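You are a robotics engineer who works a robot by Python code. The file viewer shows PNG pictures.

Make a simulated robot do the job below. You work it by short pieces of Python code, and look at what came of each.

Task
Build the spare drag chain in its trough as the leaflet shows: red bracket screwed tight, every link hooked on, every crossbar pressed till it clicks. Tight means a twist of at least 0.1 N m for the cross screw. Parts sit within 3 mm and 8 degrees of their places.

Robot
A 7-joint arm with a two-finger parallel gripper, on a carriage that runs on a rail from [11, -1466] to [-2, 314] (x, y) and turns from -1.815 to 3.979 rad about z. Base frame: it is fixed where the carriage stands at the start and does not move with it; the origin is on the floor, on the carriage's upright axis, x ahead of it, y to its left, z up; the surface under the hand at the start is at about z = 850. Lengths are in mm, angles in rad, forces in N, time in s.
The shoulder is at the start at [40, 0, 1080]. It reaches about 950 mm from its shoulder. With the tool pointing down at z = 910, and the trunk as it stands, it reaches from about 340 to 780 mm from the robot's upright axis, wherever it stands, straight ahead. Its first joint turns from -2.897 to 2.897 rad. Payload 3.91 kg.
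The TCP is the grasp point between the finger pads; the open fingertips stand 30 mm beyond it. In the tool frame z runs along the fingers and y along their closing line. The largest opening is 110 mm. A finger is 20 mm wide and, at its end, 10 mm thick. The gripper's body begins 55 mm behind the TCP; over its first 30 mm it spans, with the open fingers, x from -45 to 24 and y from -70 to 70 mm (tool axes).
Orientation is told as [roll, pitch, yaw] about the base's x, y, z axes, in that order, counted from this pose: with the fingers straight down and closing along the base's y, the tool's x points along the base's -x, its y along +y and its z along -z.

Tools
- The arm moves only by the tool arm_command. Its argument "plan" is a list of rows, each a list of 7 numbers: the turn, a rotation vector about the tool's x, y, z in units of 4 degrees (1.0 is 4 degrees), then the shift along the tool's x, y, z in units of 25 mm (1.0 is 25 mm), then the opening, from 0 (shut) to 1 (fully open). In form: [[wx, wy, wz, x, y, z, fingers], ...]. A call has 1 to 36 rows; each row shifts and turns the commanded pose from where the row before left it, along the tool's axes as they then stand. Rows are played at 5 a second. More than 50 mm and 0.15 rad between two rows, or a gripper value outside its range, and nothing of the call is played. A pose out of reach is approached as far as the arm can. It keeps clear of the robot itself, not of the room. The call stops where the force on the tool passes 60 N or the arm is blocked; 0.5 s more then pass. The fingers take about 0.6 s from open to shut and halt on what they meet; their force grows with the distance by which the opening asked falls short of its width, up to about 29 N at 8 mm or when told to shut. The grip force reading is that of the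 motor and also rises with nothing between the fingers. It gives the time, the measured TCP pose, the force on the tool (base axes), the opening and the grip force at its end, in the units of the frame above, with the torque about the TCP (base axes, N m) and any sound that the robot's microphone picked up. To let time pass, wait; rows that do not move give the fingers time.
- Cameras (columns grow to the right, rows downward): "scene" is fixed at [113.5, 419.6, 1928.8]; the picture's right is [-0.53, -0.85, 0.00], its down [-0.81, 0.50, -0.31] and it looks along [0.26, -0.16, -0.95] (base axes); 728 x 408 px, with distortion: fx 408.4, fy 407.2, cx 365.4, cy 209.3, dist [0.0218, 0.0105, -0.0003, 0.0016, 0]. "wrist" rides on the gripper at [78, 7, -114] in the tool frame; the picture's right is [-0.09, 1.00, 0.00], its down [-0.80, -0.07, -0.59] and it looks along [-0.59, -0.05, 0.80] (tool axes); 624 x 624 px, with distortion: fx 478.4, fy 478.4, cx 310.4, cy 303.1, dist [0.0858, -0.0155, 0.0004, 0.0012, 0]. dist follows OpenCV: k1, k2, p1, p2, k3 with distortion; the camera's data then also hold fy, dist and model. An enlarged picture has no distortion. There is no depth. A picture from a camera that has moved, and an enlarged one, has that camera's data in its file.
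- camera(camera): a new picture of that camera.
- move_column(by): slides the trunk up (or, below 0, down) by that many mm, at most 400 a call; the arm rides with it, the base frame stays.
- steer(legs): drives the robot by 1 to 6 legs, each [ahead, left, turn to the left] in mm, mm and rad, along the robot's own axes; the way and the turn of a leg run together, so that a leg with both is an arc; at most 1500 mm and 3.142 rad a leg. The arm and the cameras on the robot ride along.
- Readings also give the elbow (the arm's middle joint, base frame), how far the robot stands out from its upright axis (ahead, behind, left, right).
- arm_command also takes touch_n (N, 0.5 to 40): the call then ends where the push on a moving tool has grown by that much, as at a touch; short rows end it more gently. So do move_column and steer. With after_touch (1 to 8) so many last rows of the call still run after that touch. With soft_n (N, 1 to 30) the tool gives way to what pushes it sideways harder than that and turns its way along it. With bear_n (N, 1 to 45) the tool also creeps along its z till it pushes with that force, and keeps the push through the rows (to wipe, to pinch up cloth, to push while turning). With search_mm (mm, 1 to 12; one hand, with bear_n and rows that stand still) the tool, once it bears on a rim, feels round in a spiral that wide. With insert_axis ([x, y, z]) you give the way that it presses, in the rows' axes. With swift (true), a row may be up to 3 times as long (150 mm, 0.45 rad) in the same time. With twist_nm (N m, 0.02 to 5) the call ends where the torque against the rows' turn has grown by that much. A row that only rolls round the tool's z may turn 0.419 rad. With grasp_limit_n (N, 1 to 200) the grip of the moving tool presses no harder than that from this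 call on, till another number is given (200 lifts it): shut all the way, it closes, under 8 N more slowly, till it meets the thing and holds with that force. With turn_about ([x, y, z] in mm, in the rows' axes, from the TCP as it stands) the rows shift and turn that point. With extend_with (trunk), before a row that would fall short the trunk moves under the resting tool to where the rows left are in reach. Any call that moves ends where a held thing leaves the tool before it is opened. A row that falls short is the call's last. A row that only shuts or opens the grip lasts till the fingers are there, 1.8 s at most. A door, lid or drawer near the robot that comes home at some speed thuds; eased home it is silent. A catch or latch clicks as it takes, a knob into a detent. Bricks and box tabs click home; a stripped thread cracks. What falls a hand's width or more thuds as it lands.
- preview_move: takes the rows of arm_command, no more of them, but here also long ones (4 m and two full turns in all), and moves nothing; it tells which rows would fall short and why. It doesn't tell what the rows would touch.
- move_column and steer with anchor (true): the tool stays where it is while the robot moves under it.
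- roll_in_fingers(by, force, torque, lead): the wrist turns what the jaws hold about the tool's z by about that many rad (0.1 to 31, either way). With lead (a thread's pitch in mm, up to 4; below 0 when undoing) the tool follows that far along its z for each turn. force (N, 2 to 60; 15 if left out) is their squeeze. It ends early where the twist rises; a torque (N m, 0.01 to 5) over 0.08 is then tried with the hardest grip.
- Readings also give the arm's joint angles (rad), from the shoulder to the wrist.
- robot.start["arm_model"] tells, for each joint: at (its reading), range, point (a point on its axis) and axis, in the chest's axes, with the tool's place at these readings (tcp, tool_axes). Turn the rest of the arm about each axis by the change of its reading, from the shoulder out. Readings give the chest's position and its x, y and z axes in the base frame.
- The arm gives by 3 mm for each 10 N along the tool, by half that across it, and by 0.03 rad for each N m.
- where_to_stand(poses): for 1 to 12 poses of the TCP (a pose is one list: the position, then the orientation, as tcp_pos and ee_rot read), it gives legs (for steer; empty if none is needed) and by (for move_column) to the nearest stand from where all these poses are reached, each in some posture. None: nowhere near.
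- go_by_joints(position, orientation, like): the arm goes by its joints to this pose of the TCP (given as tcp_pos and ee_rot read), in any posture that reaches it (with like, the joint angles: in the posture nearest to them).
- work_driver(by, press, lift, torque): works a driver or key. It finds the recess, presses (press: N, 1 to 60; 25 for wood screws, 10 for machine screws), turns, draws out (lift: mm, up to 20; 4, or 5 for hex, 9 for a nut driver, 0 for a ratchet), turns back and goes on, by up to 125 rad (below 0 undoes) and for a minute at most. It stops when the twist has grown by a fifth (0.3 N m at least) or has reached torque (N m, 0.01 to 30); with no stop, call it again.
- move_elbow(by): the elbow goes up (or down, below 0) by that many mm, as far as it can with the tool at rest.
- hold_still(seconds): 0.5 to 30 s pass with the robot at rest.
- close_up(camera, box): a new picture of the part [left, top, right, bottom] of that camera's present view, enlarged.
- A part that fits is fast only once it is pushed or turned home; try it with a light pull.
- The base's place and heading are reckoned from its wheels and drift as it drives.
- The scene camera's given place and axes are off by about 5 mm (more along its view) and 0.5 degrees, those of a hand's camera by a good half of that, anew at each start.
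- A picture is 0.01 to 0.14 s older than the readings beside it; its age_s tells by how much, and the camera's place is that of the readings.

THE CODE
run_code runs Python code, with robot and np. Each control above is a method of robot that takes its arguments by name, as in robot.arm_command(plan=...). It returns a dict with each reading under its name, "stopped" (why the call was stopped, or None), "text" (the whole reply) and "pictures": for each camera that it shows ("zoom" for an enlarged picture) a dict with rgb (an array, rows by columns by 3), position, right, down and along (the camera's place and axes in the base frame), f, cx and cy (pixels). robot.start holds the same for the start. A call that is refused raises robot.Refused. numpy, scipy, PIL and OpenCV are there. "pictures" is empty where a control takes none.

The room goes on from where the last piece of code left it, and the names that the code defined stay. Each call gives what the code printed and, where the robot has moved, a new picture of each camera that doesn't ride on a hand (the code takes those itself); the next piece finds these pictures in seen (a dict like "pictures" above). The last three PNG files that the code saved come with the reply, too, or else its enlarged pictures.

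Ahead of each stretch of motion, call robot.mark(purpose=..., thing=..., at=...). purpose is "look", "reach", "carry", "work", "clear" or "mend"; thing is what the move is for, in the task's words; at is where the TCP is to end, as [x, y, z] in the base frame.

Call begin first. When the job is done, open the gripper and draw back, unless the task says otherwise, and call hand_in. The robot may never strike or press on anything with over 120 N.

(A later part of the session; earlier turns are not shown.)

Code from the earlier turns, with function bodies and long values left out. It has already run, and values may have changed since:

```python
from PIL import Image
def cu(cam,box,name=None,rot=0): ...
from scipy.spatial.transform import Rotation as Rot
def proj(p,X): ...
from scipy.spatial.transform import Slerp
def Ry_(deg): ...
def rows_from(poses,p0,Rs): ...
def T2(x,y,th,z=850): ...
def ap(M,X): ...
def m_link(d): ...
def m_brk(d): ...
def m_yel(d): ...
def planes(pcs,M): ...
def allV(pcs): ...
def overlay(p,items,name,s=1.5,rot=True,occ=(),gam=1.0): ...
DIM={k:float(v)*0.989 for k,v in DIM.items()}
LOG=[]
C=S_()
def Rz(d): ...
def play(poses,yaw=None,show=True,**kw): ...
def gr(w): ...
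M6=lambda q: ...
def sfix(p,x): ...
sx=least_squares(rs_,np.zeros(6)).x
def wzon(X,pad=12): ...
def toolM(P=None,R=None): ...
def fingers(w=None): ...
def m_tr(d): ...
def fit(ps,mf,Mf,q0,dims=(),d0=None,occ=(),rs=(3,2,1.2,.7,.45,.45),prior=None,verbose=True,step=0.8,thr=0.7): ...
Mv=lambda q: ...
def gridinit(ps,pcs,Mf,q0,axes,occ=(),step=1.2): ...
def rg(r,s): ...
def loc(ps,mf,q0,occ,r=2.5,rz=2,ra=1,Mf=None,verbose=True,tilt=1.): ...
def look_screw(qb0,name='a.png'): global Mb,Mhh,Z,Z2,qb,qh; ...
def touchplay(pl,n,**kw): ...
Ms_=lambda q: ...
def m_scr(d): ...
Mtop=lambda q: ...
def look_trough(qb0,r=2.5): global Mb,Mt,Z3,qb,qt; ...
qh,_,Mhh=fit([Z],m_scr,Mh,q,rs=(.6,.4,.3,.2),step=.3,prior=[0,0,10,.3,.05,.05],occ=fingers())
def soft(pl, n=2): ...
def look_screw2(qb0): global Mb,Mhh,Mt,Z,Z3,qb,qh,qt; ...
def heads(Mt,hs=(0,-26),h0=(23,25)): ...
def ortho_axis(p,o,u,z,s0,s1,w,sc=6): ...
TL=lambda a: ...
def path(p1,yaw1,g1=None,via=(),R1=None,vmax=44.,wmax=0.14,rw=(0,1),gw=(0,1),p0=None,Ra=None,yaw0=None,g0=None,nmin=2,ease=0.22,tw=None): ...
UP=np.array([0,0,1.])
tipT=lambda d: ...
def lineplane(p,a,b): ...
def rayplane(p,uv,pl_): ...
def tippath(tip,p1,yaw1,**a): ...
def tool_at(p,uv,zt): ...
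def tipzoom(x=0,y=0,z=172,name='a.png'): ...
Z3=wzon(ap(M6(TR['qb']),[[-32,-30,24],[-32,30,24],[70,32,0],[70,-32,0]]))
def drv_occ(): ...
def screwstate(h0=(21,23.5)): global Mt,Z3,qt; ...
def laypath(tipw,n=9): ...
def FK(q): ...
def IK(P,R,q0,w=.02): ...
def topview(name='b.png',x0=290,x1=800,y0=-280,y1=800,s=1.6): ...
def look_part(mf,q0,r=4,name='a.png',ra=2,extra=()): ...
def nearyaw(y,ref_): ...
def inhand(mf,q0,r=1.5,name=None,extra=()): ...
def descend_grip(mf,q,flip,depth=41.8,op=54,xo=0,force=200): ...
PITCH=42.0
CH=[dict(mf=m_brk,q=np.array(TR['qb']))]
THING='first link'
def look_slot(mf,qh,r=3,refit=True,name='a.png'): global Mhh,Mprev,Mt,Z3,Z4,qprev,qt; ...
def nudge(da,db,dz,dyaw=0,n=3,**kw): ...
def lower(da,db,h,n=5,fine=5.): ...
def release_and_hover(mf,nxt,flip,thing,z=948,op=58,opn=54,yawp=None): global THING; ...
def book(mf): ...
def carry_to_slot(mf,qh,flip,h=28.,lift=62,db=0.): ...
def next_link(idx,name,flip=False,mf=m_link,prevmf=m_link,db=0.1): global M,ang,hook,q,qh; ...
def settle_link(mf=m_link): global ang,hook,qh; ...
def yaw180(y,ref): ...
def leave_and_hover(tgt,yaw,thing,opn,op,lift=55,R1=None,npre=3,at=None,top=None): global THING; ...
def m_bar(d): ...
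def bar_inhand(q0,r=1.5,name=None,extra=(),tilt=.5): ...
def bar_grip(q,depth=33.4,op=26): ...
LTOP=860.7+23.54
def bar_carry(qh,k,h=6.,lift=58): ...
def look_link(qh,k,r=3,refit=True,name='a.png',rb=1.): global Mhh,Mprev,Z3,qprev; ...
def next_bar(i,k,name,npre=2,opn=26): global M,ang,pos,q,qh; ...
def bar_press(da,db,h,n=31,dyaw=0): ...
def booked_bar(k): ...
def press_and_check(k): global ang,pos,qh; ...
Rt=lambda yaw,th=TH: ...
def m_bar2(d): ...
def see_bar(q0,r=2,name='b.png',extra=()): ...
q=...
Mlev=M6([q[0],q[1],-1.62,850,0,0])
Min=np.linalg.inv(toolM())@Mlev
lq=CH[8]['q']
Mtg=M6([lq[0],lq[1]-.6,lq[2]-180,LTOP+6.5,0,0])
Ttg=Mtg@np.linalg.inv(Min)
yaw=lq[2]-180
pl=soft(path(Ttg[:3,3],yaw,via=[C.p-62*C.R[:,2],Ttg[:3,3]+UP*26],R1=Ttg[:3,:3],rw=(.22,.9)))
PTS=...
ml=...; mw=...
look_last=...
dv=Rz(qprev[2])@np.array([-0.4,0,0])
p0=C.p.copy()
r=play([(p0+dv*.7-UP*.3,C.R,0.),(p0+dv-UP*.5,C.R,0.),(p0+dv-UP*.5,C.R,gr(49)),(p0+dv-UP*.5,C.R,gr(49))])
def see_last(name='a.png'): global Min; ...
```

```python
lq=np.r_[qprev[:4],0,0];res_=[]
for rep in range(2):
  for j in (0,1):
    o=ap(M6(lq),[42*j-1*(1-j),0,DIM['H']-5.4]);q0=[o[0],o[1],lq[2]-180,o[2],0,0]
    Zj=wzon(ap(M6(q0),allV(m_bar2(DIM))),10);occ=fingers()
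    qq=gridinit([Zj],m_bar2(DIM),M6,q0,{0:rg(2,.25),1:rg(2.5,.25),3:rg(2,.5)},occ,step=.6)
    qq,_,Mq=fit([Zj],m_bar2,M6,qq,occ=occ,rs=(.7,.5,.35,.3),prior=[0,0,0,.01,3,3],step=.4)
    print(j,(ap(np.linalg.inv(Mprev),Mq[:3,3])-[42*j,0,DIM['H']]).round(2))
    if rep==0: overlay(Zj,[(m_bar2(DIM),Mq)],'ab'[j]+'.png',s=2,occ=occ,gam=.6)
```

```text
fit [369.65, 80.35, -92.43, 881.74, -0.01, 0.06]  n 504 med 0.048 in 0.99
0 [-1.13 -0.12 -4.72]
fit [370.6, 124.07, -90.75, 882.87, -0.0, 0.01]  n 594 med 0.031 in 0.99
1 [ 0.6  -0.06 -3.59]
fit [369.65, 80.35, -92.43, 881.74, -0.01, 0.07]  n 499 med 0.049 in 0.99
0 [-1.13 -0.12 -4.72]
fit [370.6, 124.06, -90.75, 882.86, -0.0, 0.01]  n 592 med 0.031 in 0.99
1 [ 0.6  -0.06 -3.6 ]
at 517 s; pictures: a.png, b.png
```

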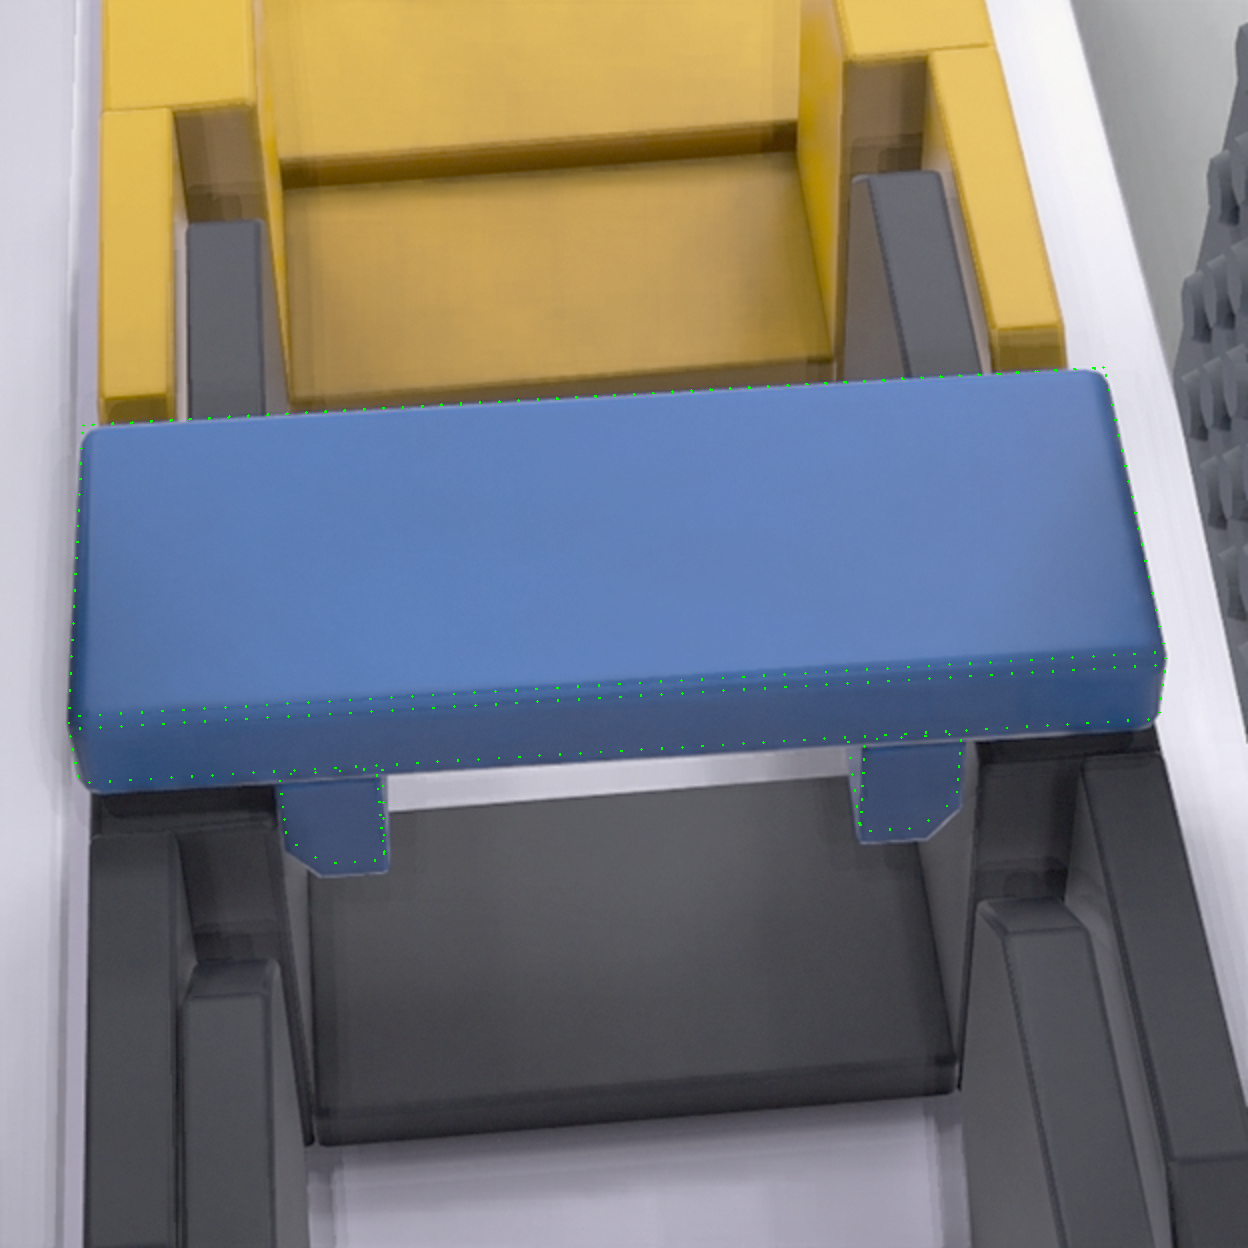

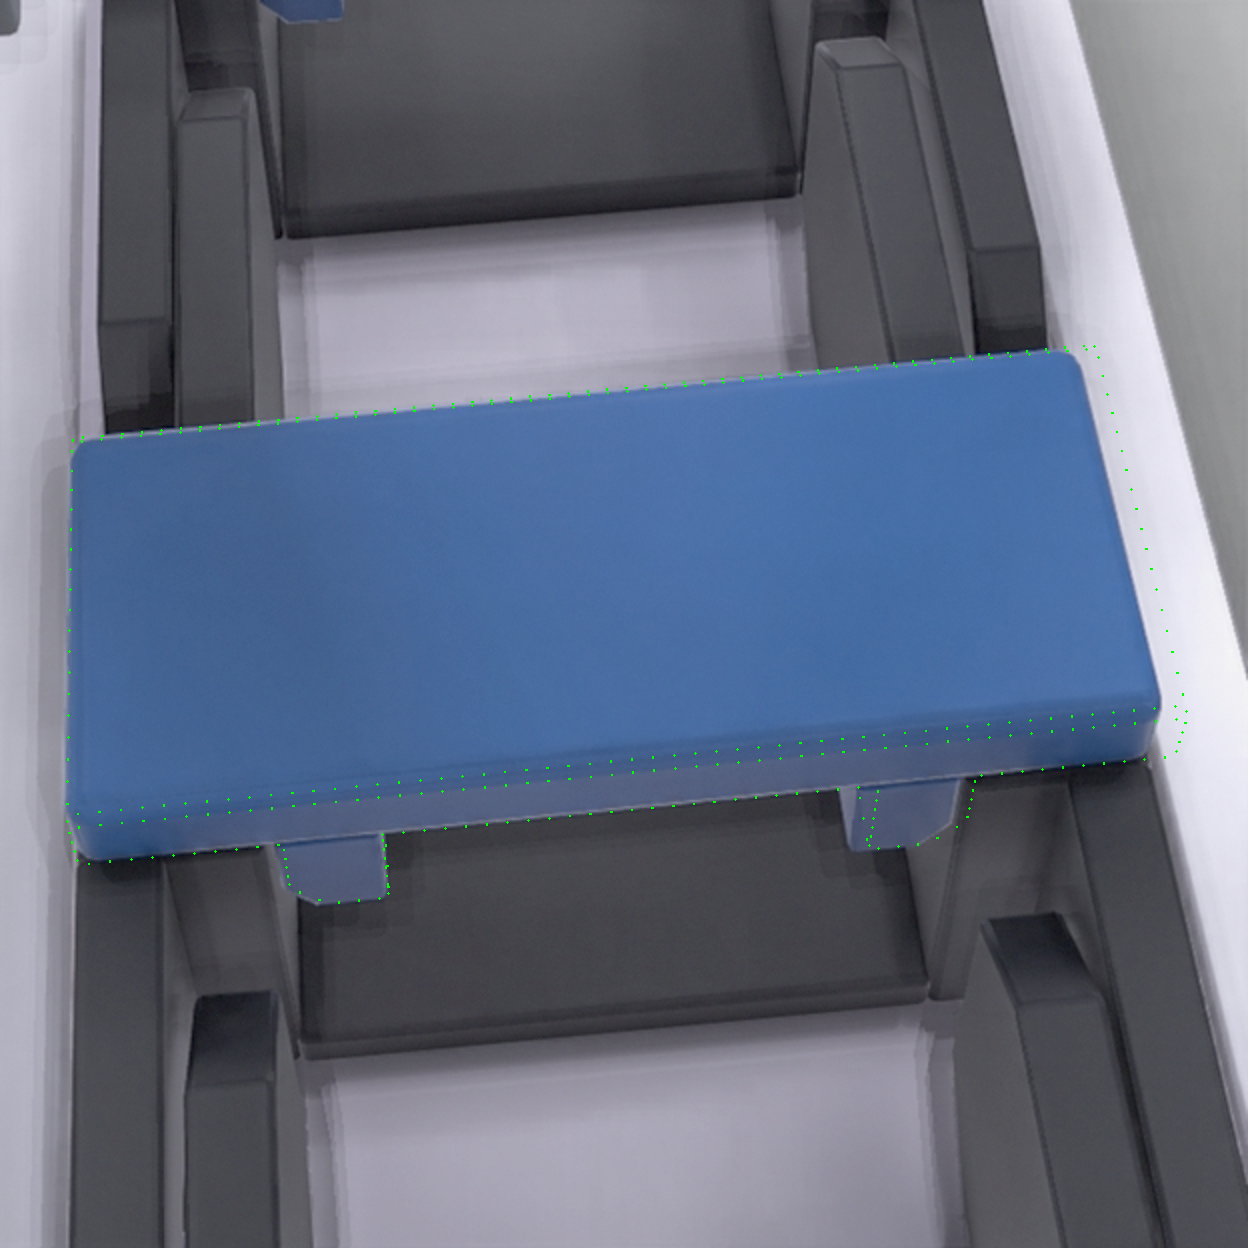

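```python
for z0 in (-6.1,-7):
    o=ap(M6(lq),[41.7,-.3,DIM['H']+z0]);q0=[o[0],o[1],-90.75,o[2],0,0]
    Zj=wzon(ap(M6(q0),allV(m_bar2(DIM))),10);occ=fingers()
    qq=gridinit([Zj],m_bar2(DIM),M6,q0,{0:rg(1,.125),1:rg(2,.125)},occ,step=.6)
    qq,_,Mq=fit([Zj],m_bar2,M6,qq,occ=occ,rs=(.7,.5,.35,.3),prior=[0,0,0,.01,3,3],step=.4)
    print((ap(np.linalg.inv(Mprev),Mq[:3,3])-[42,0,DIM['H']]).round(2))
overlay(Zj,[(m_bar2(DIM),Mq)],'b.png',s=1.5,occ=occ,gam=.6)
```

```text
fit [370.6, 124.05, -90.74, 882.85, 0.0, 0.01]  n 605 med 0.034 in 0.99
[ 0.58 -0.06 -3.61]
fit [370.6, 124.06, -90.75, 882.85, 0.0, 0.01]  n 601 med 0.029 in 0.99
[ 0.6  -0.06 -3.61]
at 517 s; pictures: b.png
```

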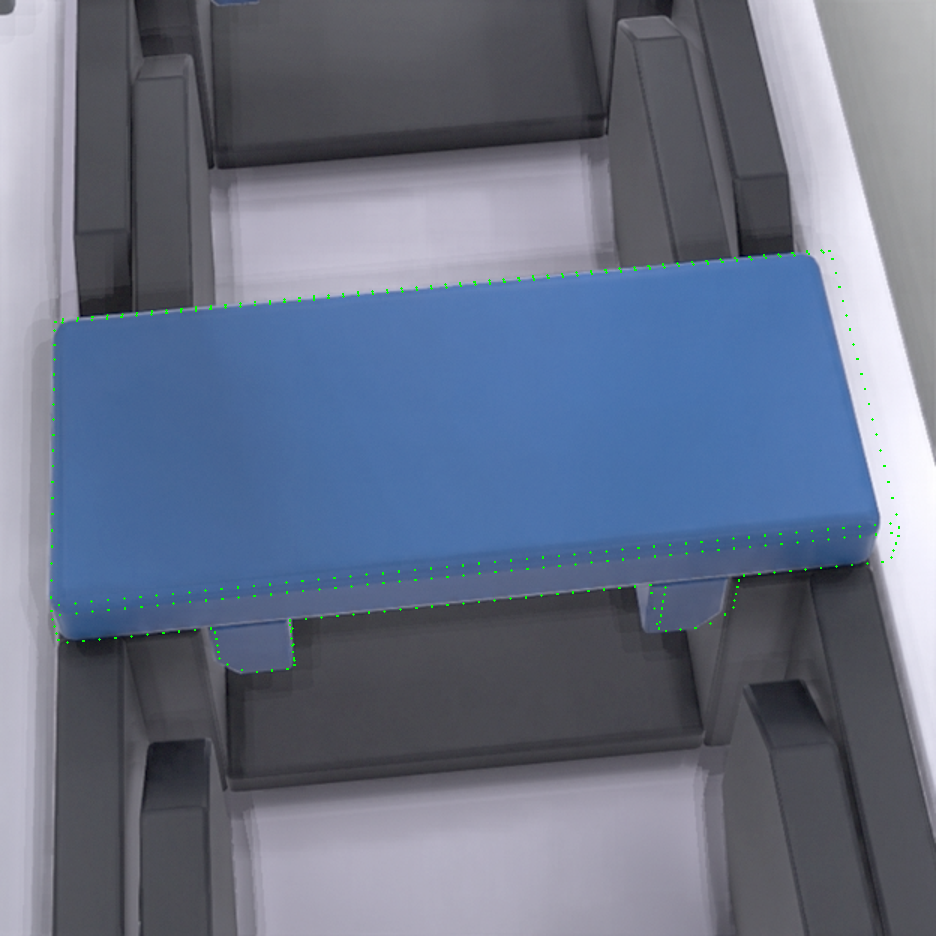

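```python
for j,(a0,b0,z0,y0) in enumerate([(-1.8,-.15,-5.5,-92.4),(41.6,-.5,-6.2,-90.75)]):
    o=ap(M6(lq),[a0,b0,DIM['H']+z0]);q0=[o[0],o[1],y0,o[2],0,0]
    Zj=wzon(ap(M6(q0),allV(m_bar2(DIM))),10);occ=fingers();pl_=lambda d:m_bar2(d)[:1]
    qq=gridinit([Zj],pl_(DIM),M6,q0,{0:rg(.5,.125),1:rg(1.5,.125)},occ,step=.6)
    qq,dd,Mq=fit([Zj],pl_,M6,qq,dims=['cL'],occ=occ,rs=(.5,.35,.3),prior=[0,0,0,.01,3,3],step=.4)
    print(j,(ap(np.linalg.inv(Mprev),Mq[:3,3])-[42*j,0,DIM['H']]).round(2))
    overlay(Zj,[(m_bar2(dd),Mq)],'ab'[j]+'.png',s=1.5,occ=occ,gam=.6)
```

```text
fit [369.69, 80.78, -92.27, 881.95, -0.0, 0.01] {'cL': 16.3} n 580 med 0.024 in 1.00
0 [-0.7  -0.15 -4.51]
fit [370.87, 122.96, -90.77, 880.55, -0.0, 0.01] {'cL': 16.19} n 599 med 0.022 in 0.99
1 [-0.5  -0.35 -5.91]
at 517 s; pictures: a.png, b.png
```

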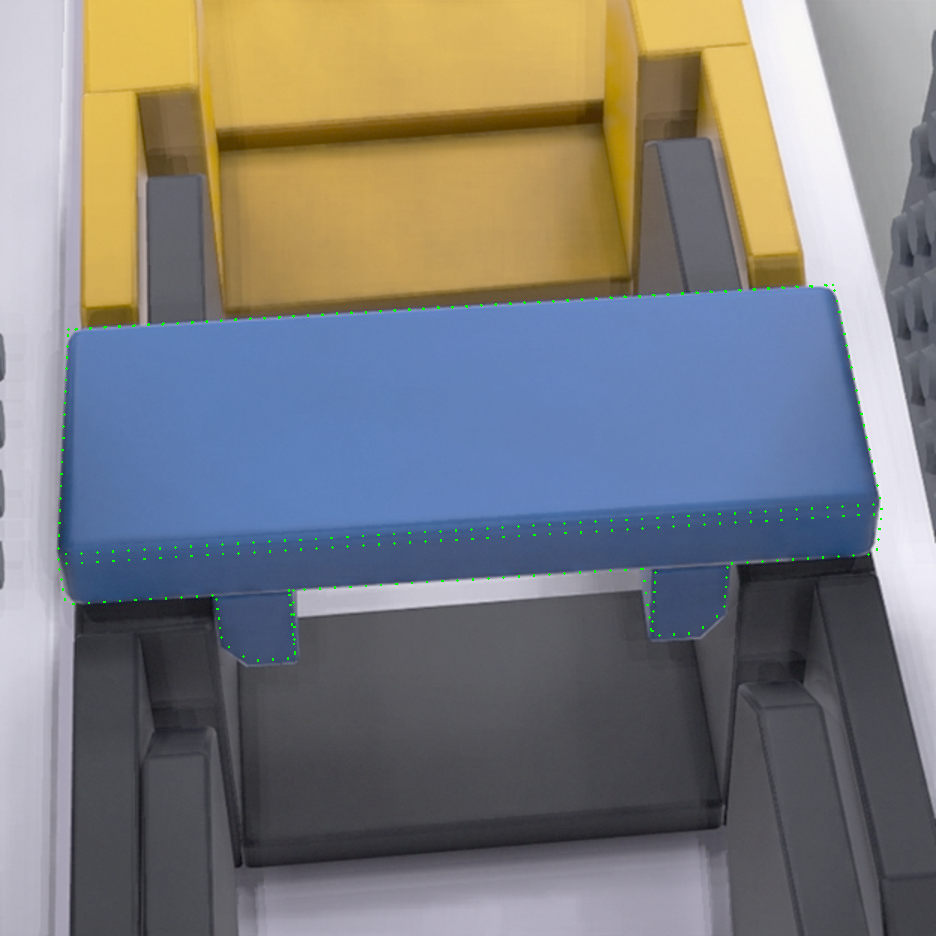

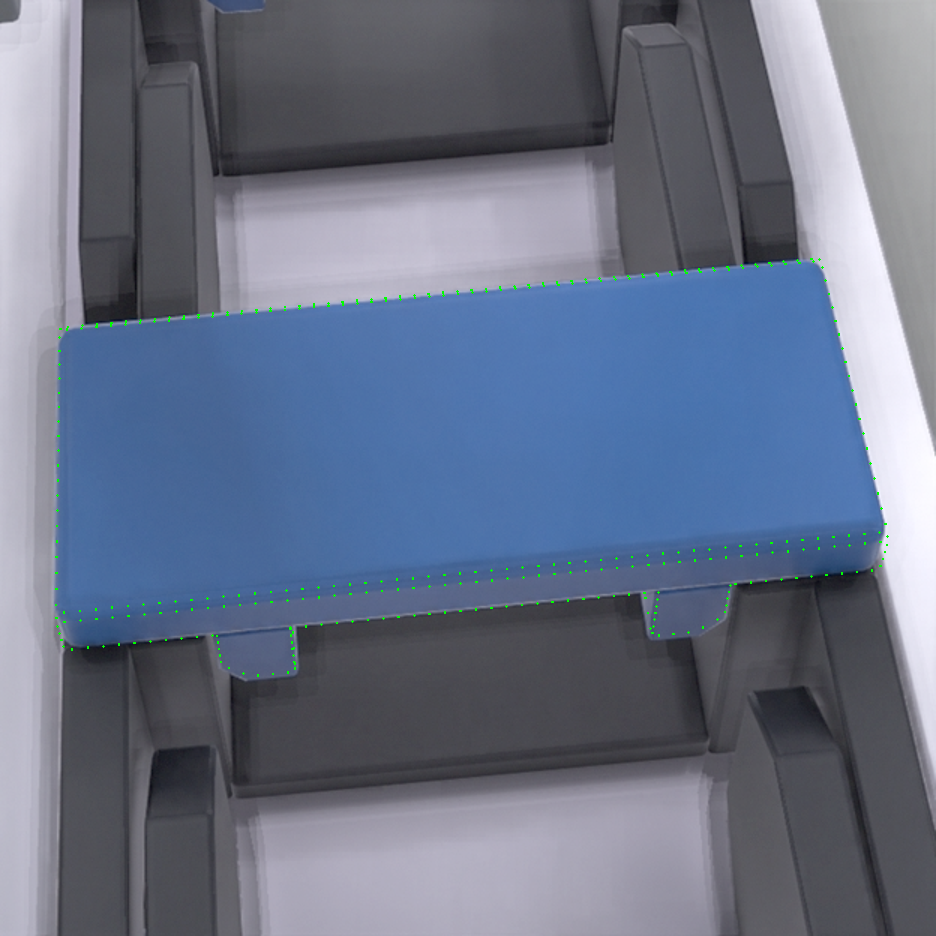

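```python
tgt=np.array([369.7,81.0,931.5]);yaw=C.yaw;p0=C.p.copy();sl=Slerp([0,1],Rot.from_matrix([C.R,Ry_(yaw)]))
robot.mark(purpose='work',thing=THING,at=[369.7,81.0,919.])
pl=[(p0+(tgt-p0)*np.array([fr,fr,fz]),sl(fr).as_matrix(),gr(49)) for fz,fr in((.22,.1),(.6,.4),(.88,.78),(1,1))]+[(tgt,Ry_(yaw),0.)]
r=play(pl,yaw)
if C.last['width']<6:
    zs=[1,3]
    while zs[-1]<27: zs.append(zs[-1]+(2.4 if zs[-1]<14 else 1.3))
    r=touchplay([(tgt-UP*z,C.R,0.) for z in zs],31);print('HEARD',r.get('heard'))
    Z=wzon(ap(M6(lq),[[a,b,c] for a in(-32,50) for b in(-24,24) for c in(0,28)]),6)
    Image.fromarray((255*(np.asarray(Z['rgb'])/255.)**.7).astype(np.uint8)).rotate(180).resize((1248,1248),Image.BICUBIC).save('a.png')
```

```text
t 518.4 tcp [369.4, 81.8, 930.6] rot [  0.11  -0.23 -91.1 ] err [-0.3  0.8 -0.9] F [-0.2, 0.4, -0.5] T [-0.01, 0.05, -0.01] w 0.0 gf 20.2 q [ 0.27  0.42 -0.41  2.18  0.29  0.59  0.71] ["joints allow a turn about the tool's z of: [2.967, -5.061]"]
t 521.5 tcp [368.9, 83.2, 921.1] rot [  0.    -0.11 -91.1 ] err [-0.8  2.2 17.6] F [0.4, 0.2, 3.2] T [0.0, 0.04, 0.0] w 0.0 gf 20.2 q [ 0.28  0.44 -0.39  2.18  0.31  0.57  0.7 ] ["joints allow a turn about the tool's z of: [2.967, -5.061]", 'heard: snap', "stopped in row 13: the force on the tool changed by as much as was asked; the commanded pose now lies on the row's line, as far along as the tool got"]
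STOPPED stopped in row 13: the force on the tool changed by as much as was asked; the commanded pose now lies on the row's line, as far along as the tool got
HEARD snap
at 522 s; pictures: scene, a.png
```

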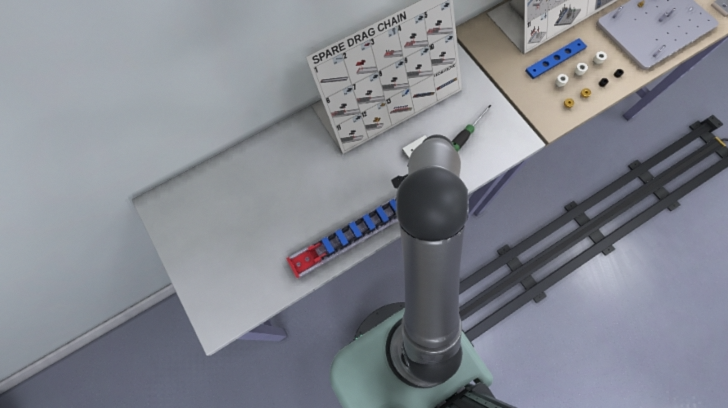

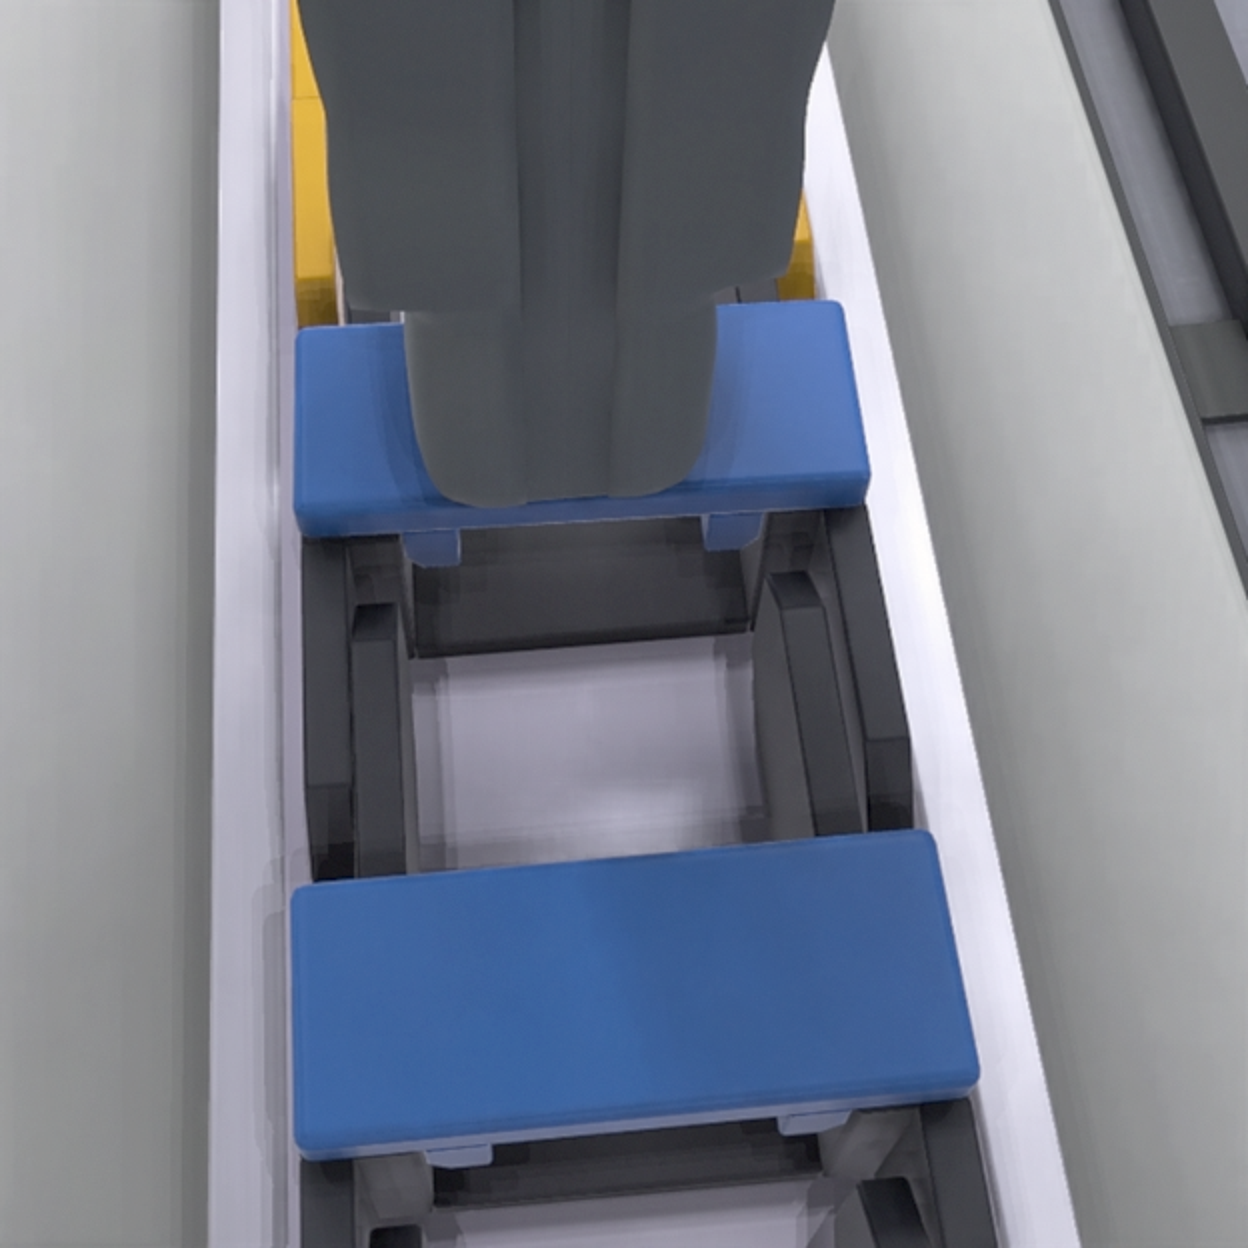

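```python
CH[8]['bar']=True
end=np.array([385.,112.,1065.]);robot.mark(purpose='clear',thing='drag chain',at=end.tolist())
pl=soft(path(end,C.yaw,1.0,via=[C.p+UP*60],gw=(.2,.85)))
r=robot.preview_move(plan=rows_from(pl,C.p,C.R));print(r['text'])
r=play(pl,C.yaw)
Z=wzon(np.array([[335,-15,860],[405,-15,860],[335,150,890],[405,150,890]]),6)
Image.fromarray((255*(np.asarray(Z['rgb'])/255.)**.75).astype(np.uint8)).rotate(180).resize((1248,1248),Image.BICUBIC).save('a.png')
Z1=sfix(cu('scene',[278,195,428,280]),sx);Image.fromarray((255*(np.asarray(Z1['rgb'])/255.)**.75).astype(np.uint8)).resize((1456,818),Image.BICUBIC).save('b.png')
```

```text
every row is in reach
t 523.4 tcp [386.9, 113.6, 1063.9] rot [  0.11   0.   -90.99] err [ 1.9  1.6 -1.1] F [0.6, 0.7, -0.6] T [-0.01, 0.0, 0.0] w 109.8 gf 0.1 q [ 0.1   0.16 -0.48  2.06  0.09  0.94  0.97] ["joints allow a turn about the tool's z of: [2.094, -4.014]"]
at 523 s; pictures: scene, a.png, b.png
```

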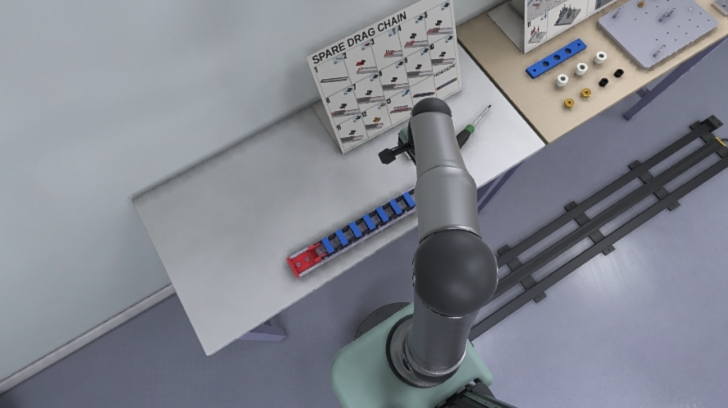

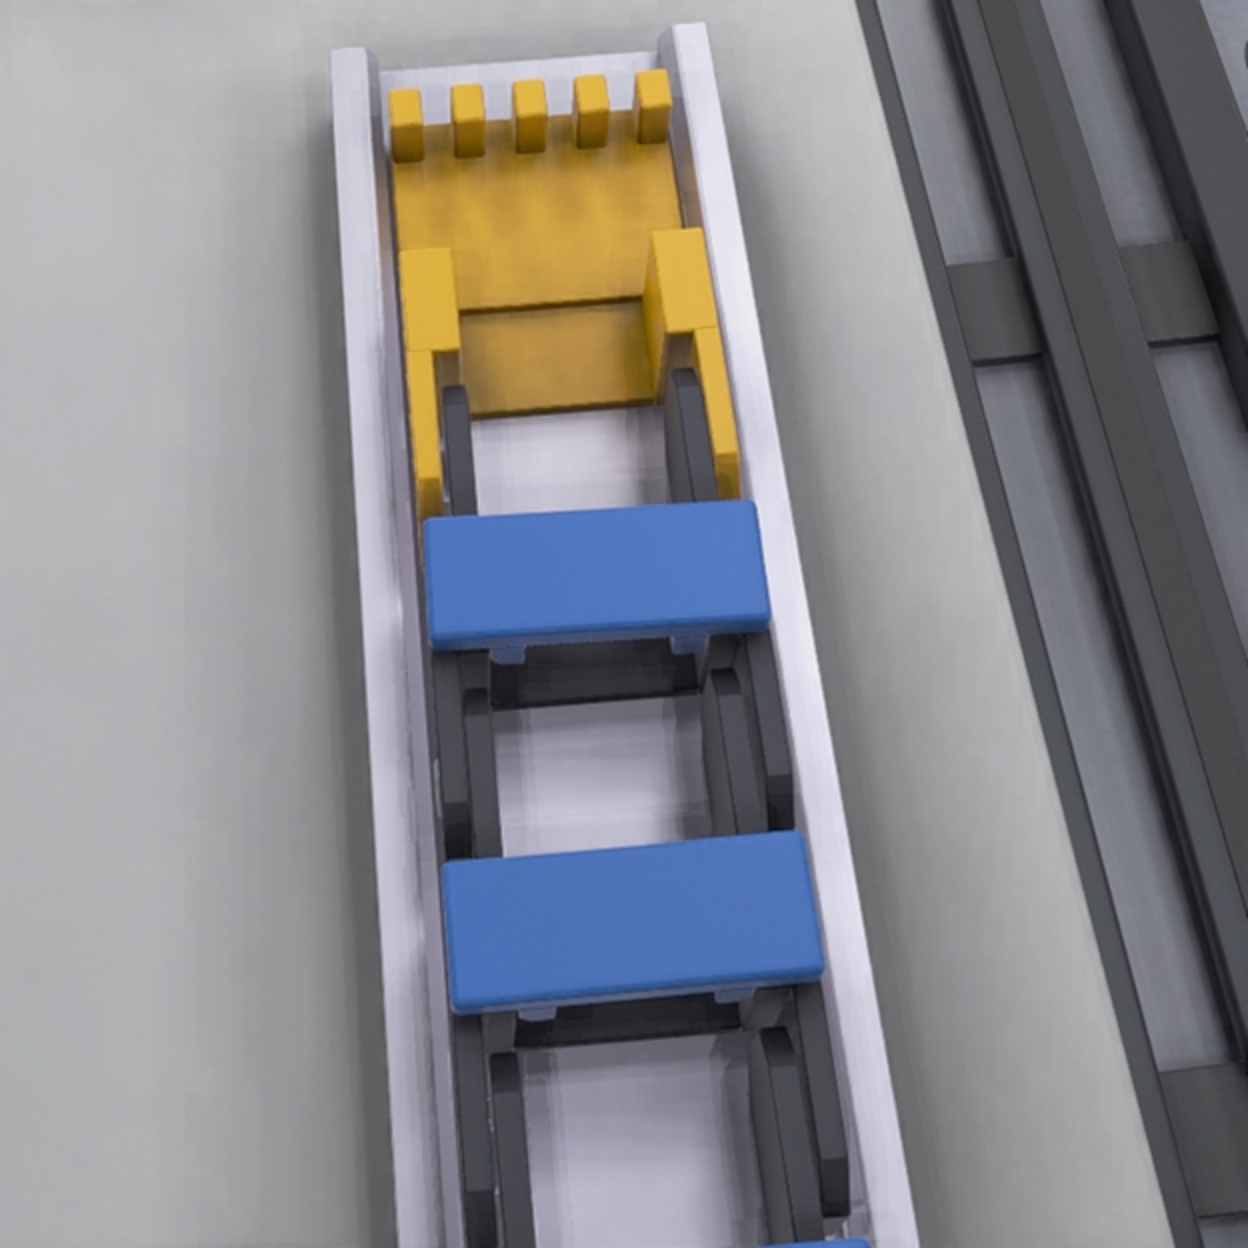

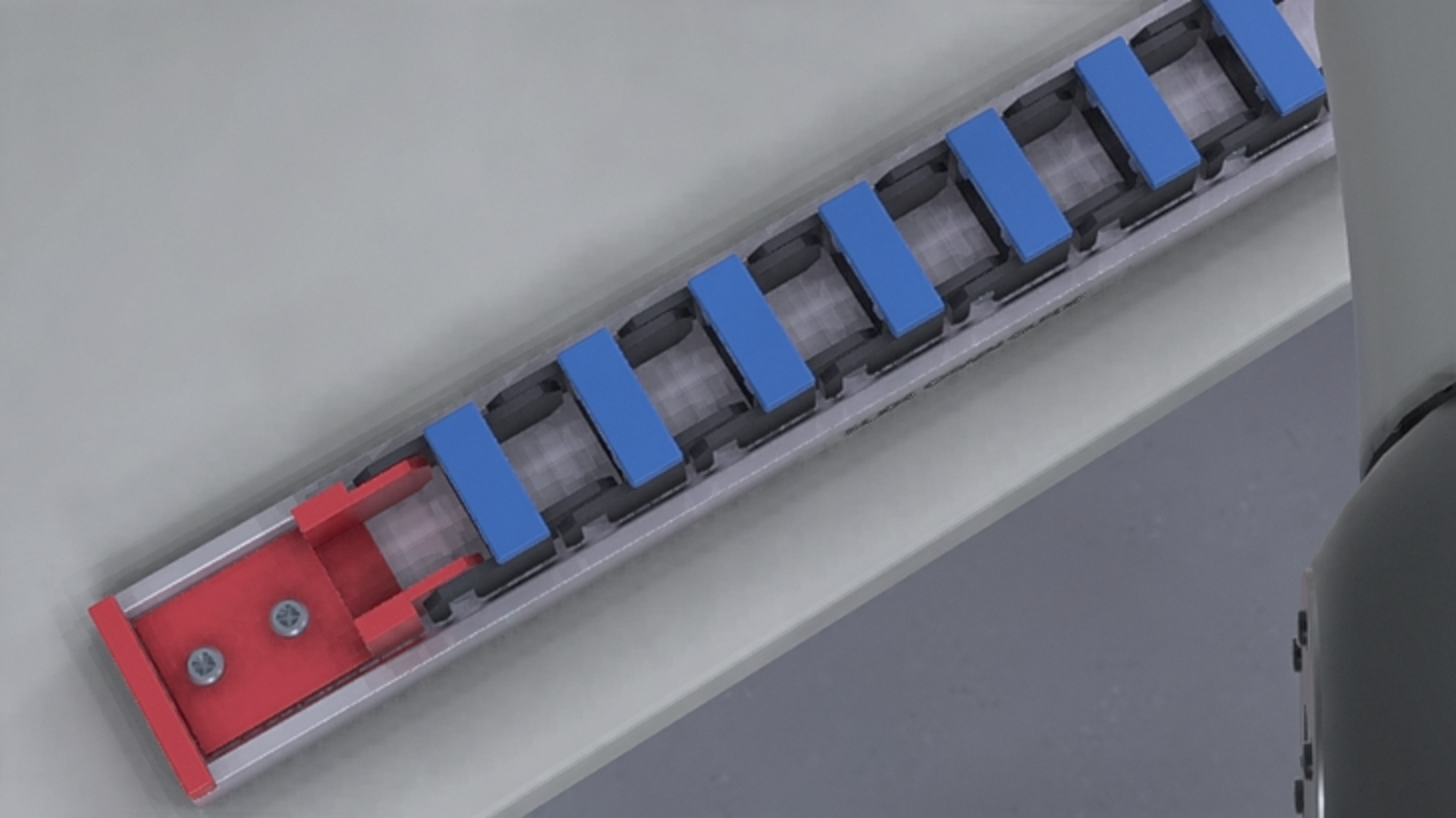

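```python
for l in LOG:
    if 'turned' in l: print(l['time_s'],l['torque'],[x for x in l['text'].split('\n') if x.startswith(('turned','stopped'))])
print('sounds',[(l['time_s'],l['heard']) for l in LOG if l.get('heard')])
Sn=sfix(robot.camera(camera='scene')['pictures']['scene'],sx)
def szoom(P):
    u,v=proj(Sn,np.array([P],float))[0];return sfix(cu('scene',[int(u-60),int(v-34),int(u+61),int(v+34)]),sx)
Z=szoom([376,430,870]);q0=[376.3,417.3,89,860.7,0,0]
qb=gridinit([Z],m_brk(DIM),M6,q0,{0:rg(3,.5),1:rg(3,.5),2:rg(1,1)},());qb,_,Mb=fit([Z],m_brk,M6,qb,rs=(1.2,.8,.6),prior=[0,0,0,5,5,5],verbose=False);print('bracket',qb[:3].round(1))
P=[]
for k in range(1,8):
    q0=[*CH[k]['q'][:3],860.7+DIM['H']-6.1,0,0];Z=szoom([q0[0],q0[1],885]);pl_=lambda d:m_bar(d)[:1]
    qq=gridinit([Z],pl_(DIM),M6,q0,{0:rg(3,.5),1:rg(3,.5),2:rg(1,1)},());qq,_,_=fit([Z],pl_,M6,qq,rs=(1.2,.8,.6),prior=[0,0,0,5,5,5],verbose=False)
    print('crossbar',k,qq[:3].round(1),'from bracket %.1f'%np.linalg.norm(qq[:2]-qb[:2]))
Z=wzon(np.array([[335,-15,860],[405,-15,860],[335,150,890],[405,150,890]]),6);out=[]
for nm,mf,q0 in [('bar7',lambda d:m_bar2(d)[:1],[370,124,89,878.2,0,0]),('bar8',lambda d:m_bar2(d)[:1],[369,82,89,878.2,0,0]),('yellow',m_yel,[368,40.5,89,860.7,0,0])]:
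    d0=dict(DIM,cL=16.25);qq=gridinit([Z],mf(d0),M6,q0,{0:rg(3.5,.5),1:rg(3.5,.5),2:rg(1,1)},())
    qq,_,Mq=fit([Z],mf,M6,qq,d0=d0,rs=(1,.7,.5,.4),prior=[0,0,0,.03,.5,.5],verbose=False);print(nm,qq.round(1));out.append((mf(d0),Mq))
overlay(Z,out,'a.png',s=1.6,gam=.75)
```

```text
141.6 [0.02, -0.01, 0.0] ['turned: 13.893']
175.2 [-0.01, 0.03, -0.02] ['turned: 11.816', 'stopped: the twist has grown']
228.5 [0.02, 0.0, 0.01] ['turned: 15.673']
259.5 [-0.04, 0.01, 0.02] ['turned: 10.071', 'stopped: the twist has grown']
sounds [(423.4, 'snap'), (437.2, 'snap'), (449.7, 'snap'), (462.4, 'snap'), (475.8, 'snap'), (488.9, 'snap'), (503.2, 'snap'), (521.5, 'snap')]
bracket [377.7 416.2  88.9]
crossbar 1 [377.1 374.6  88.9] from bracket 41.6
crossbar 2 [376.  333.1  88.7] from bracket 83.1
crossbar 3 [375.  291.7  88.8] from bracket 124.5
crossbar 4 [374.1 249.9  88.2] from bracket 166.3
crossbar 5 [373.4 208.3  88.3] from bracket 207.9
crossbar 6 [372.3 166.3  88.1] from bracket 249.9
crossbar 7 [371.1 124.4  88.1] from bracket 291.9
bar7 [368.5 123.3  89.  877.3   0.   -0.4]
bar8 [367.1  82.1  87.5 879.6   0.1  -0.7]
yellow [366.5  40.5  88.8 862.7   0.4  -0. ]
at 523 s; pictures: a.png
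```

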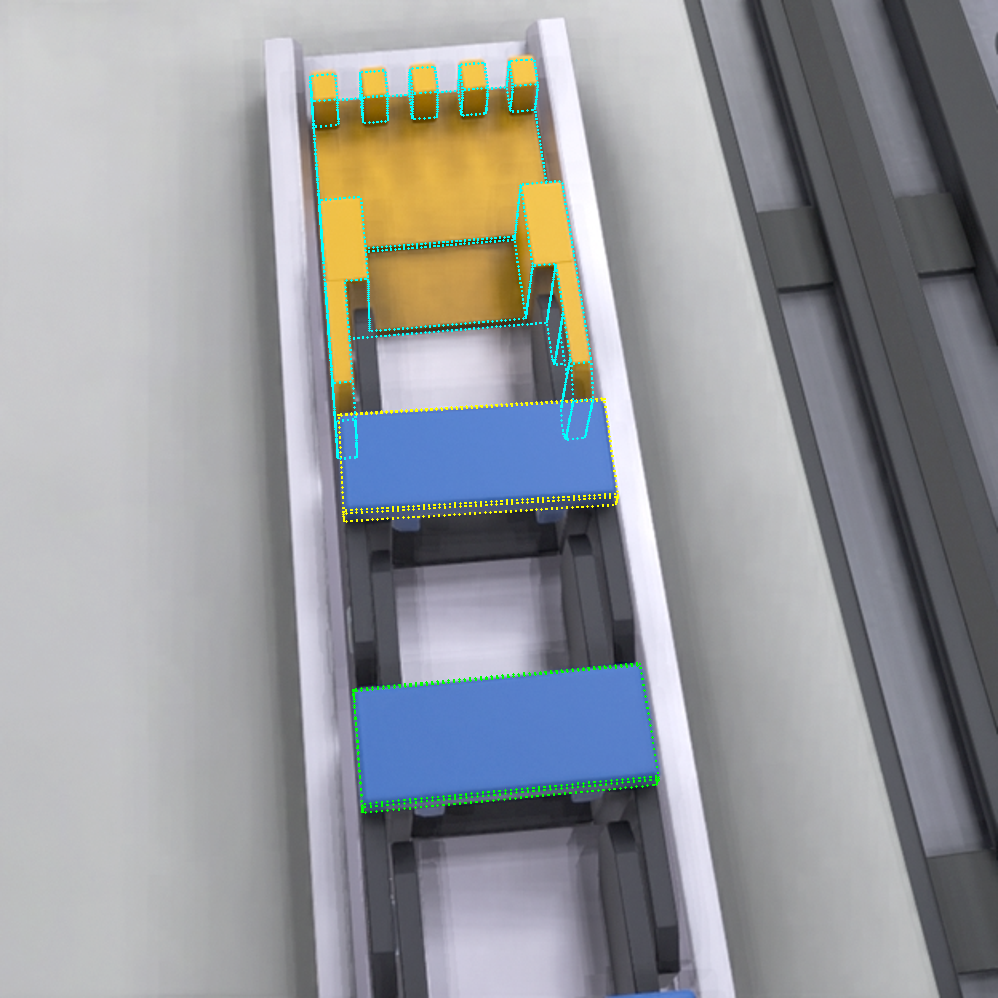

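Request:
hand_in()

```text
Handed in.
```

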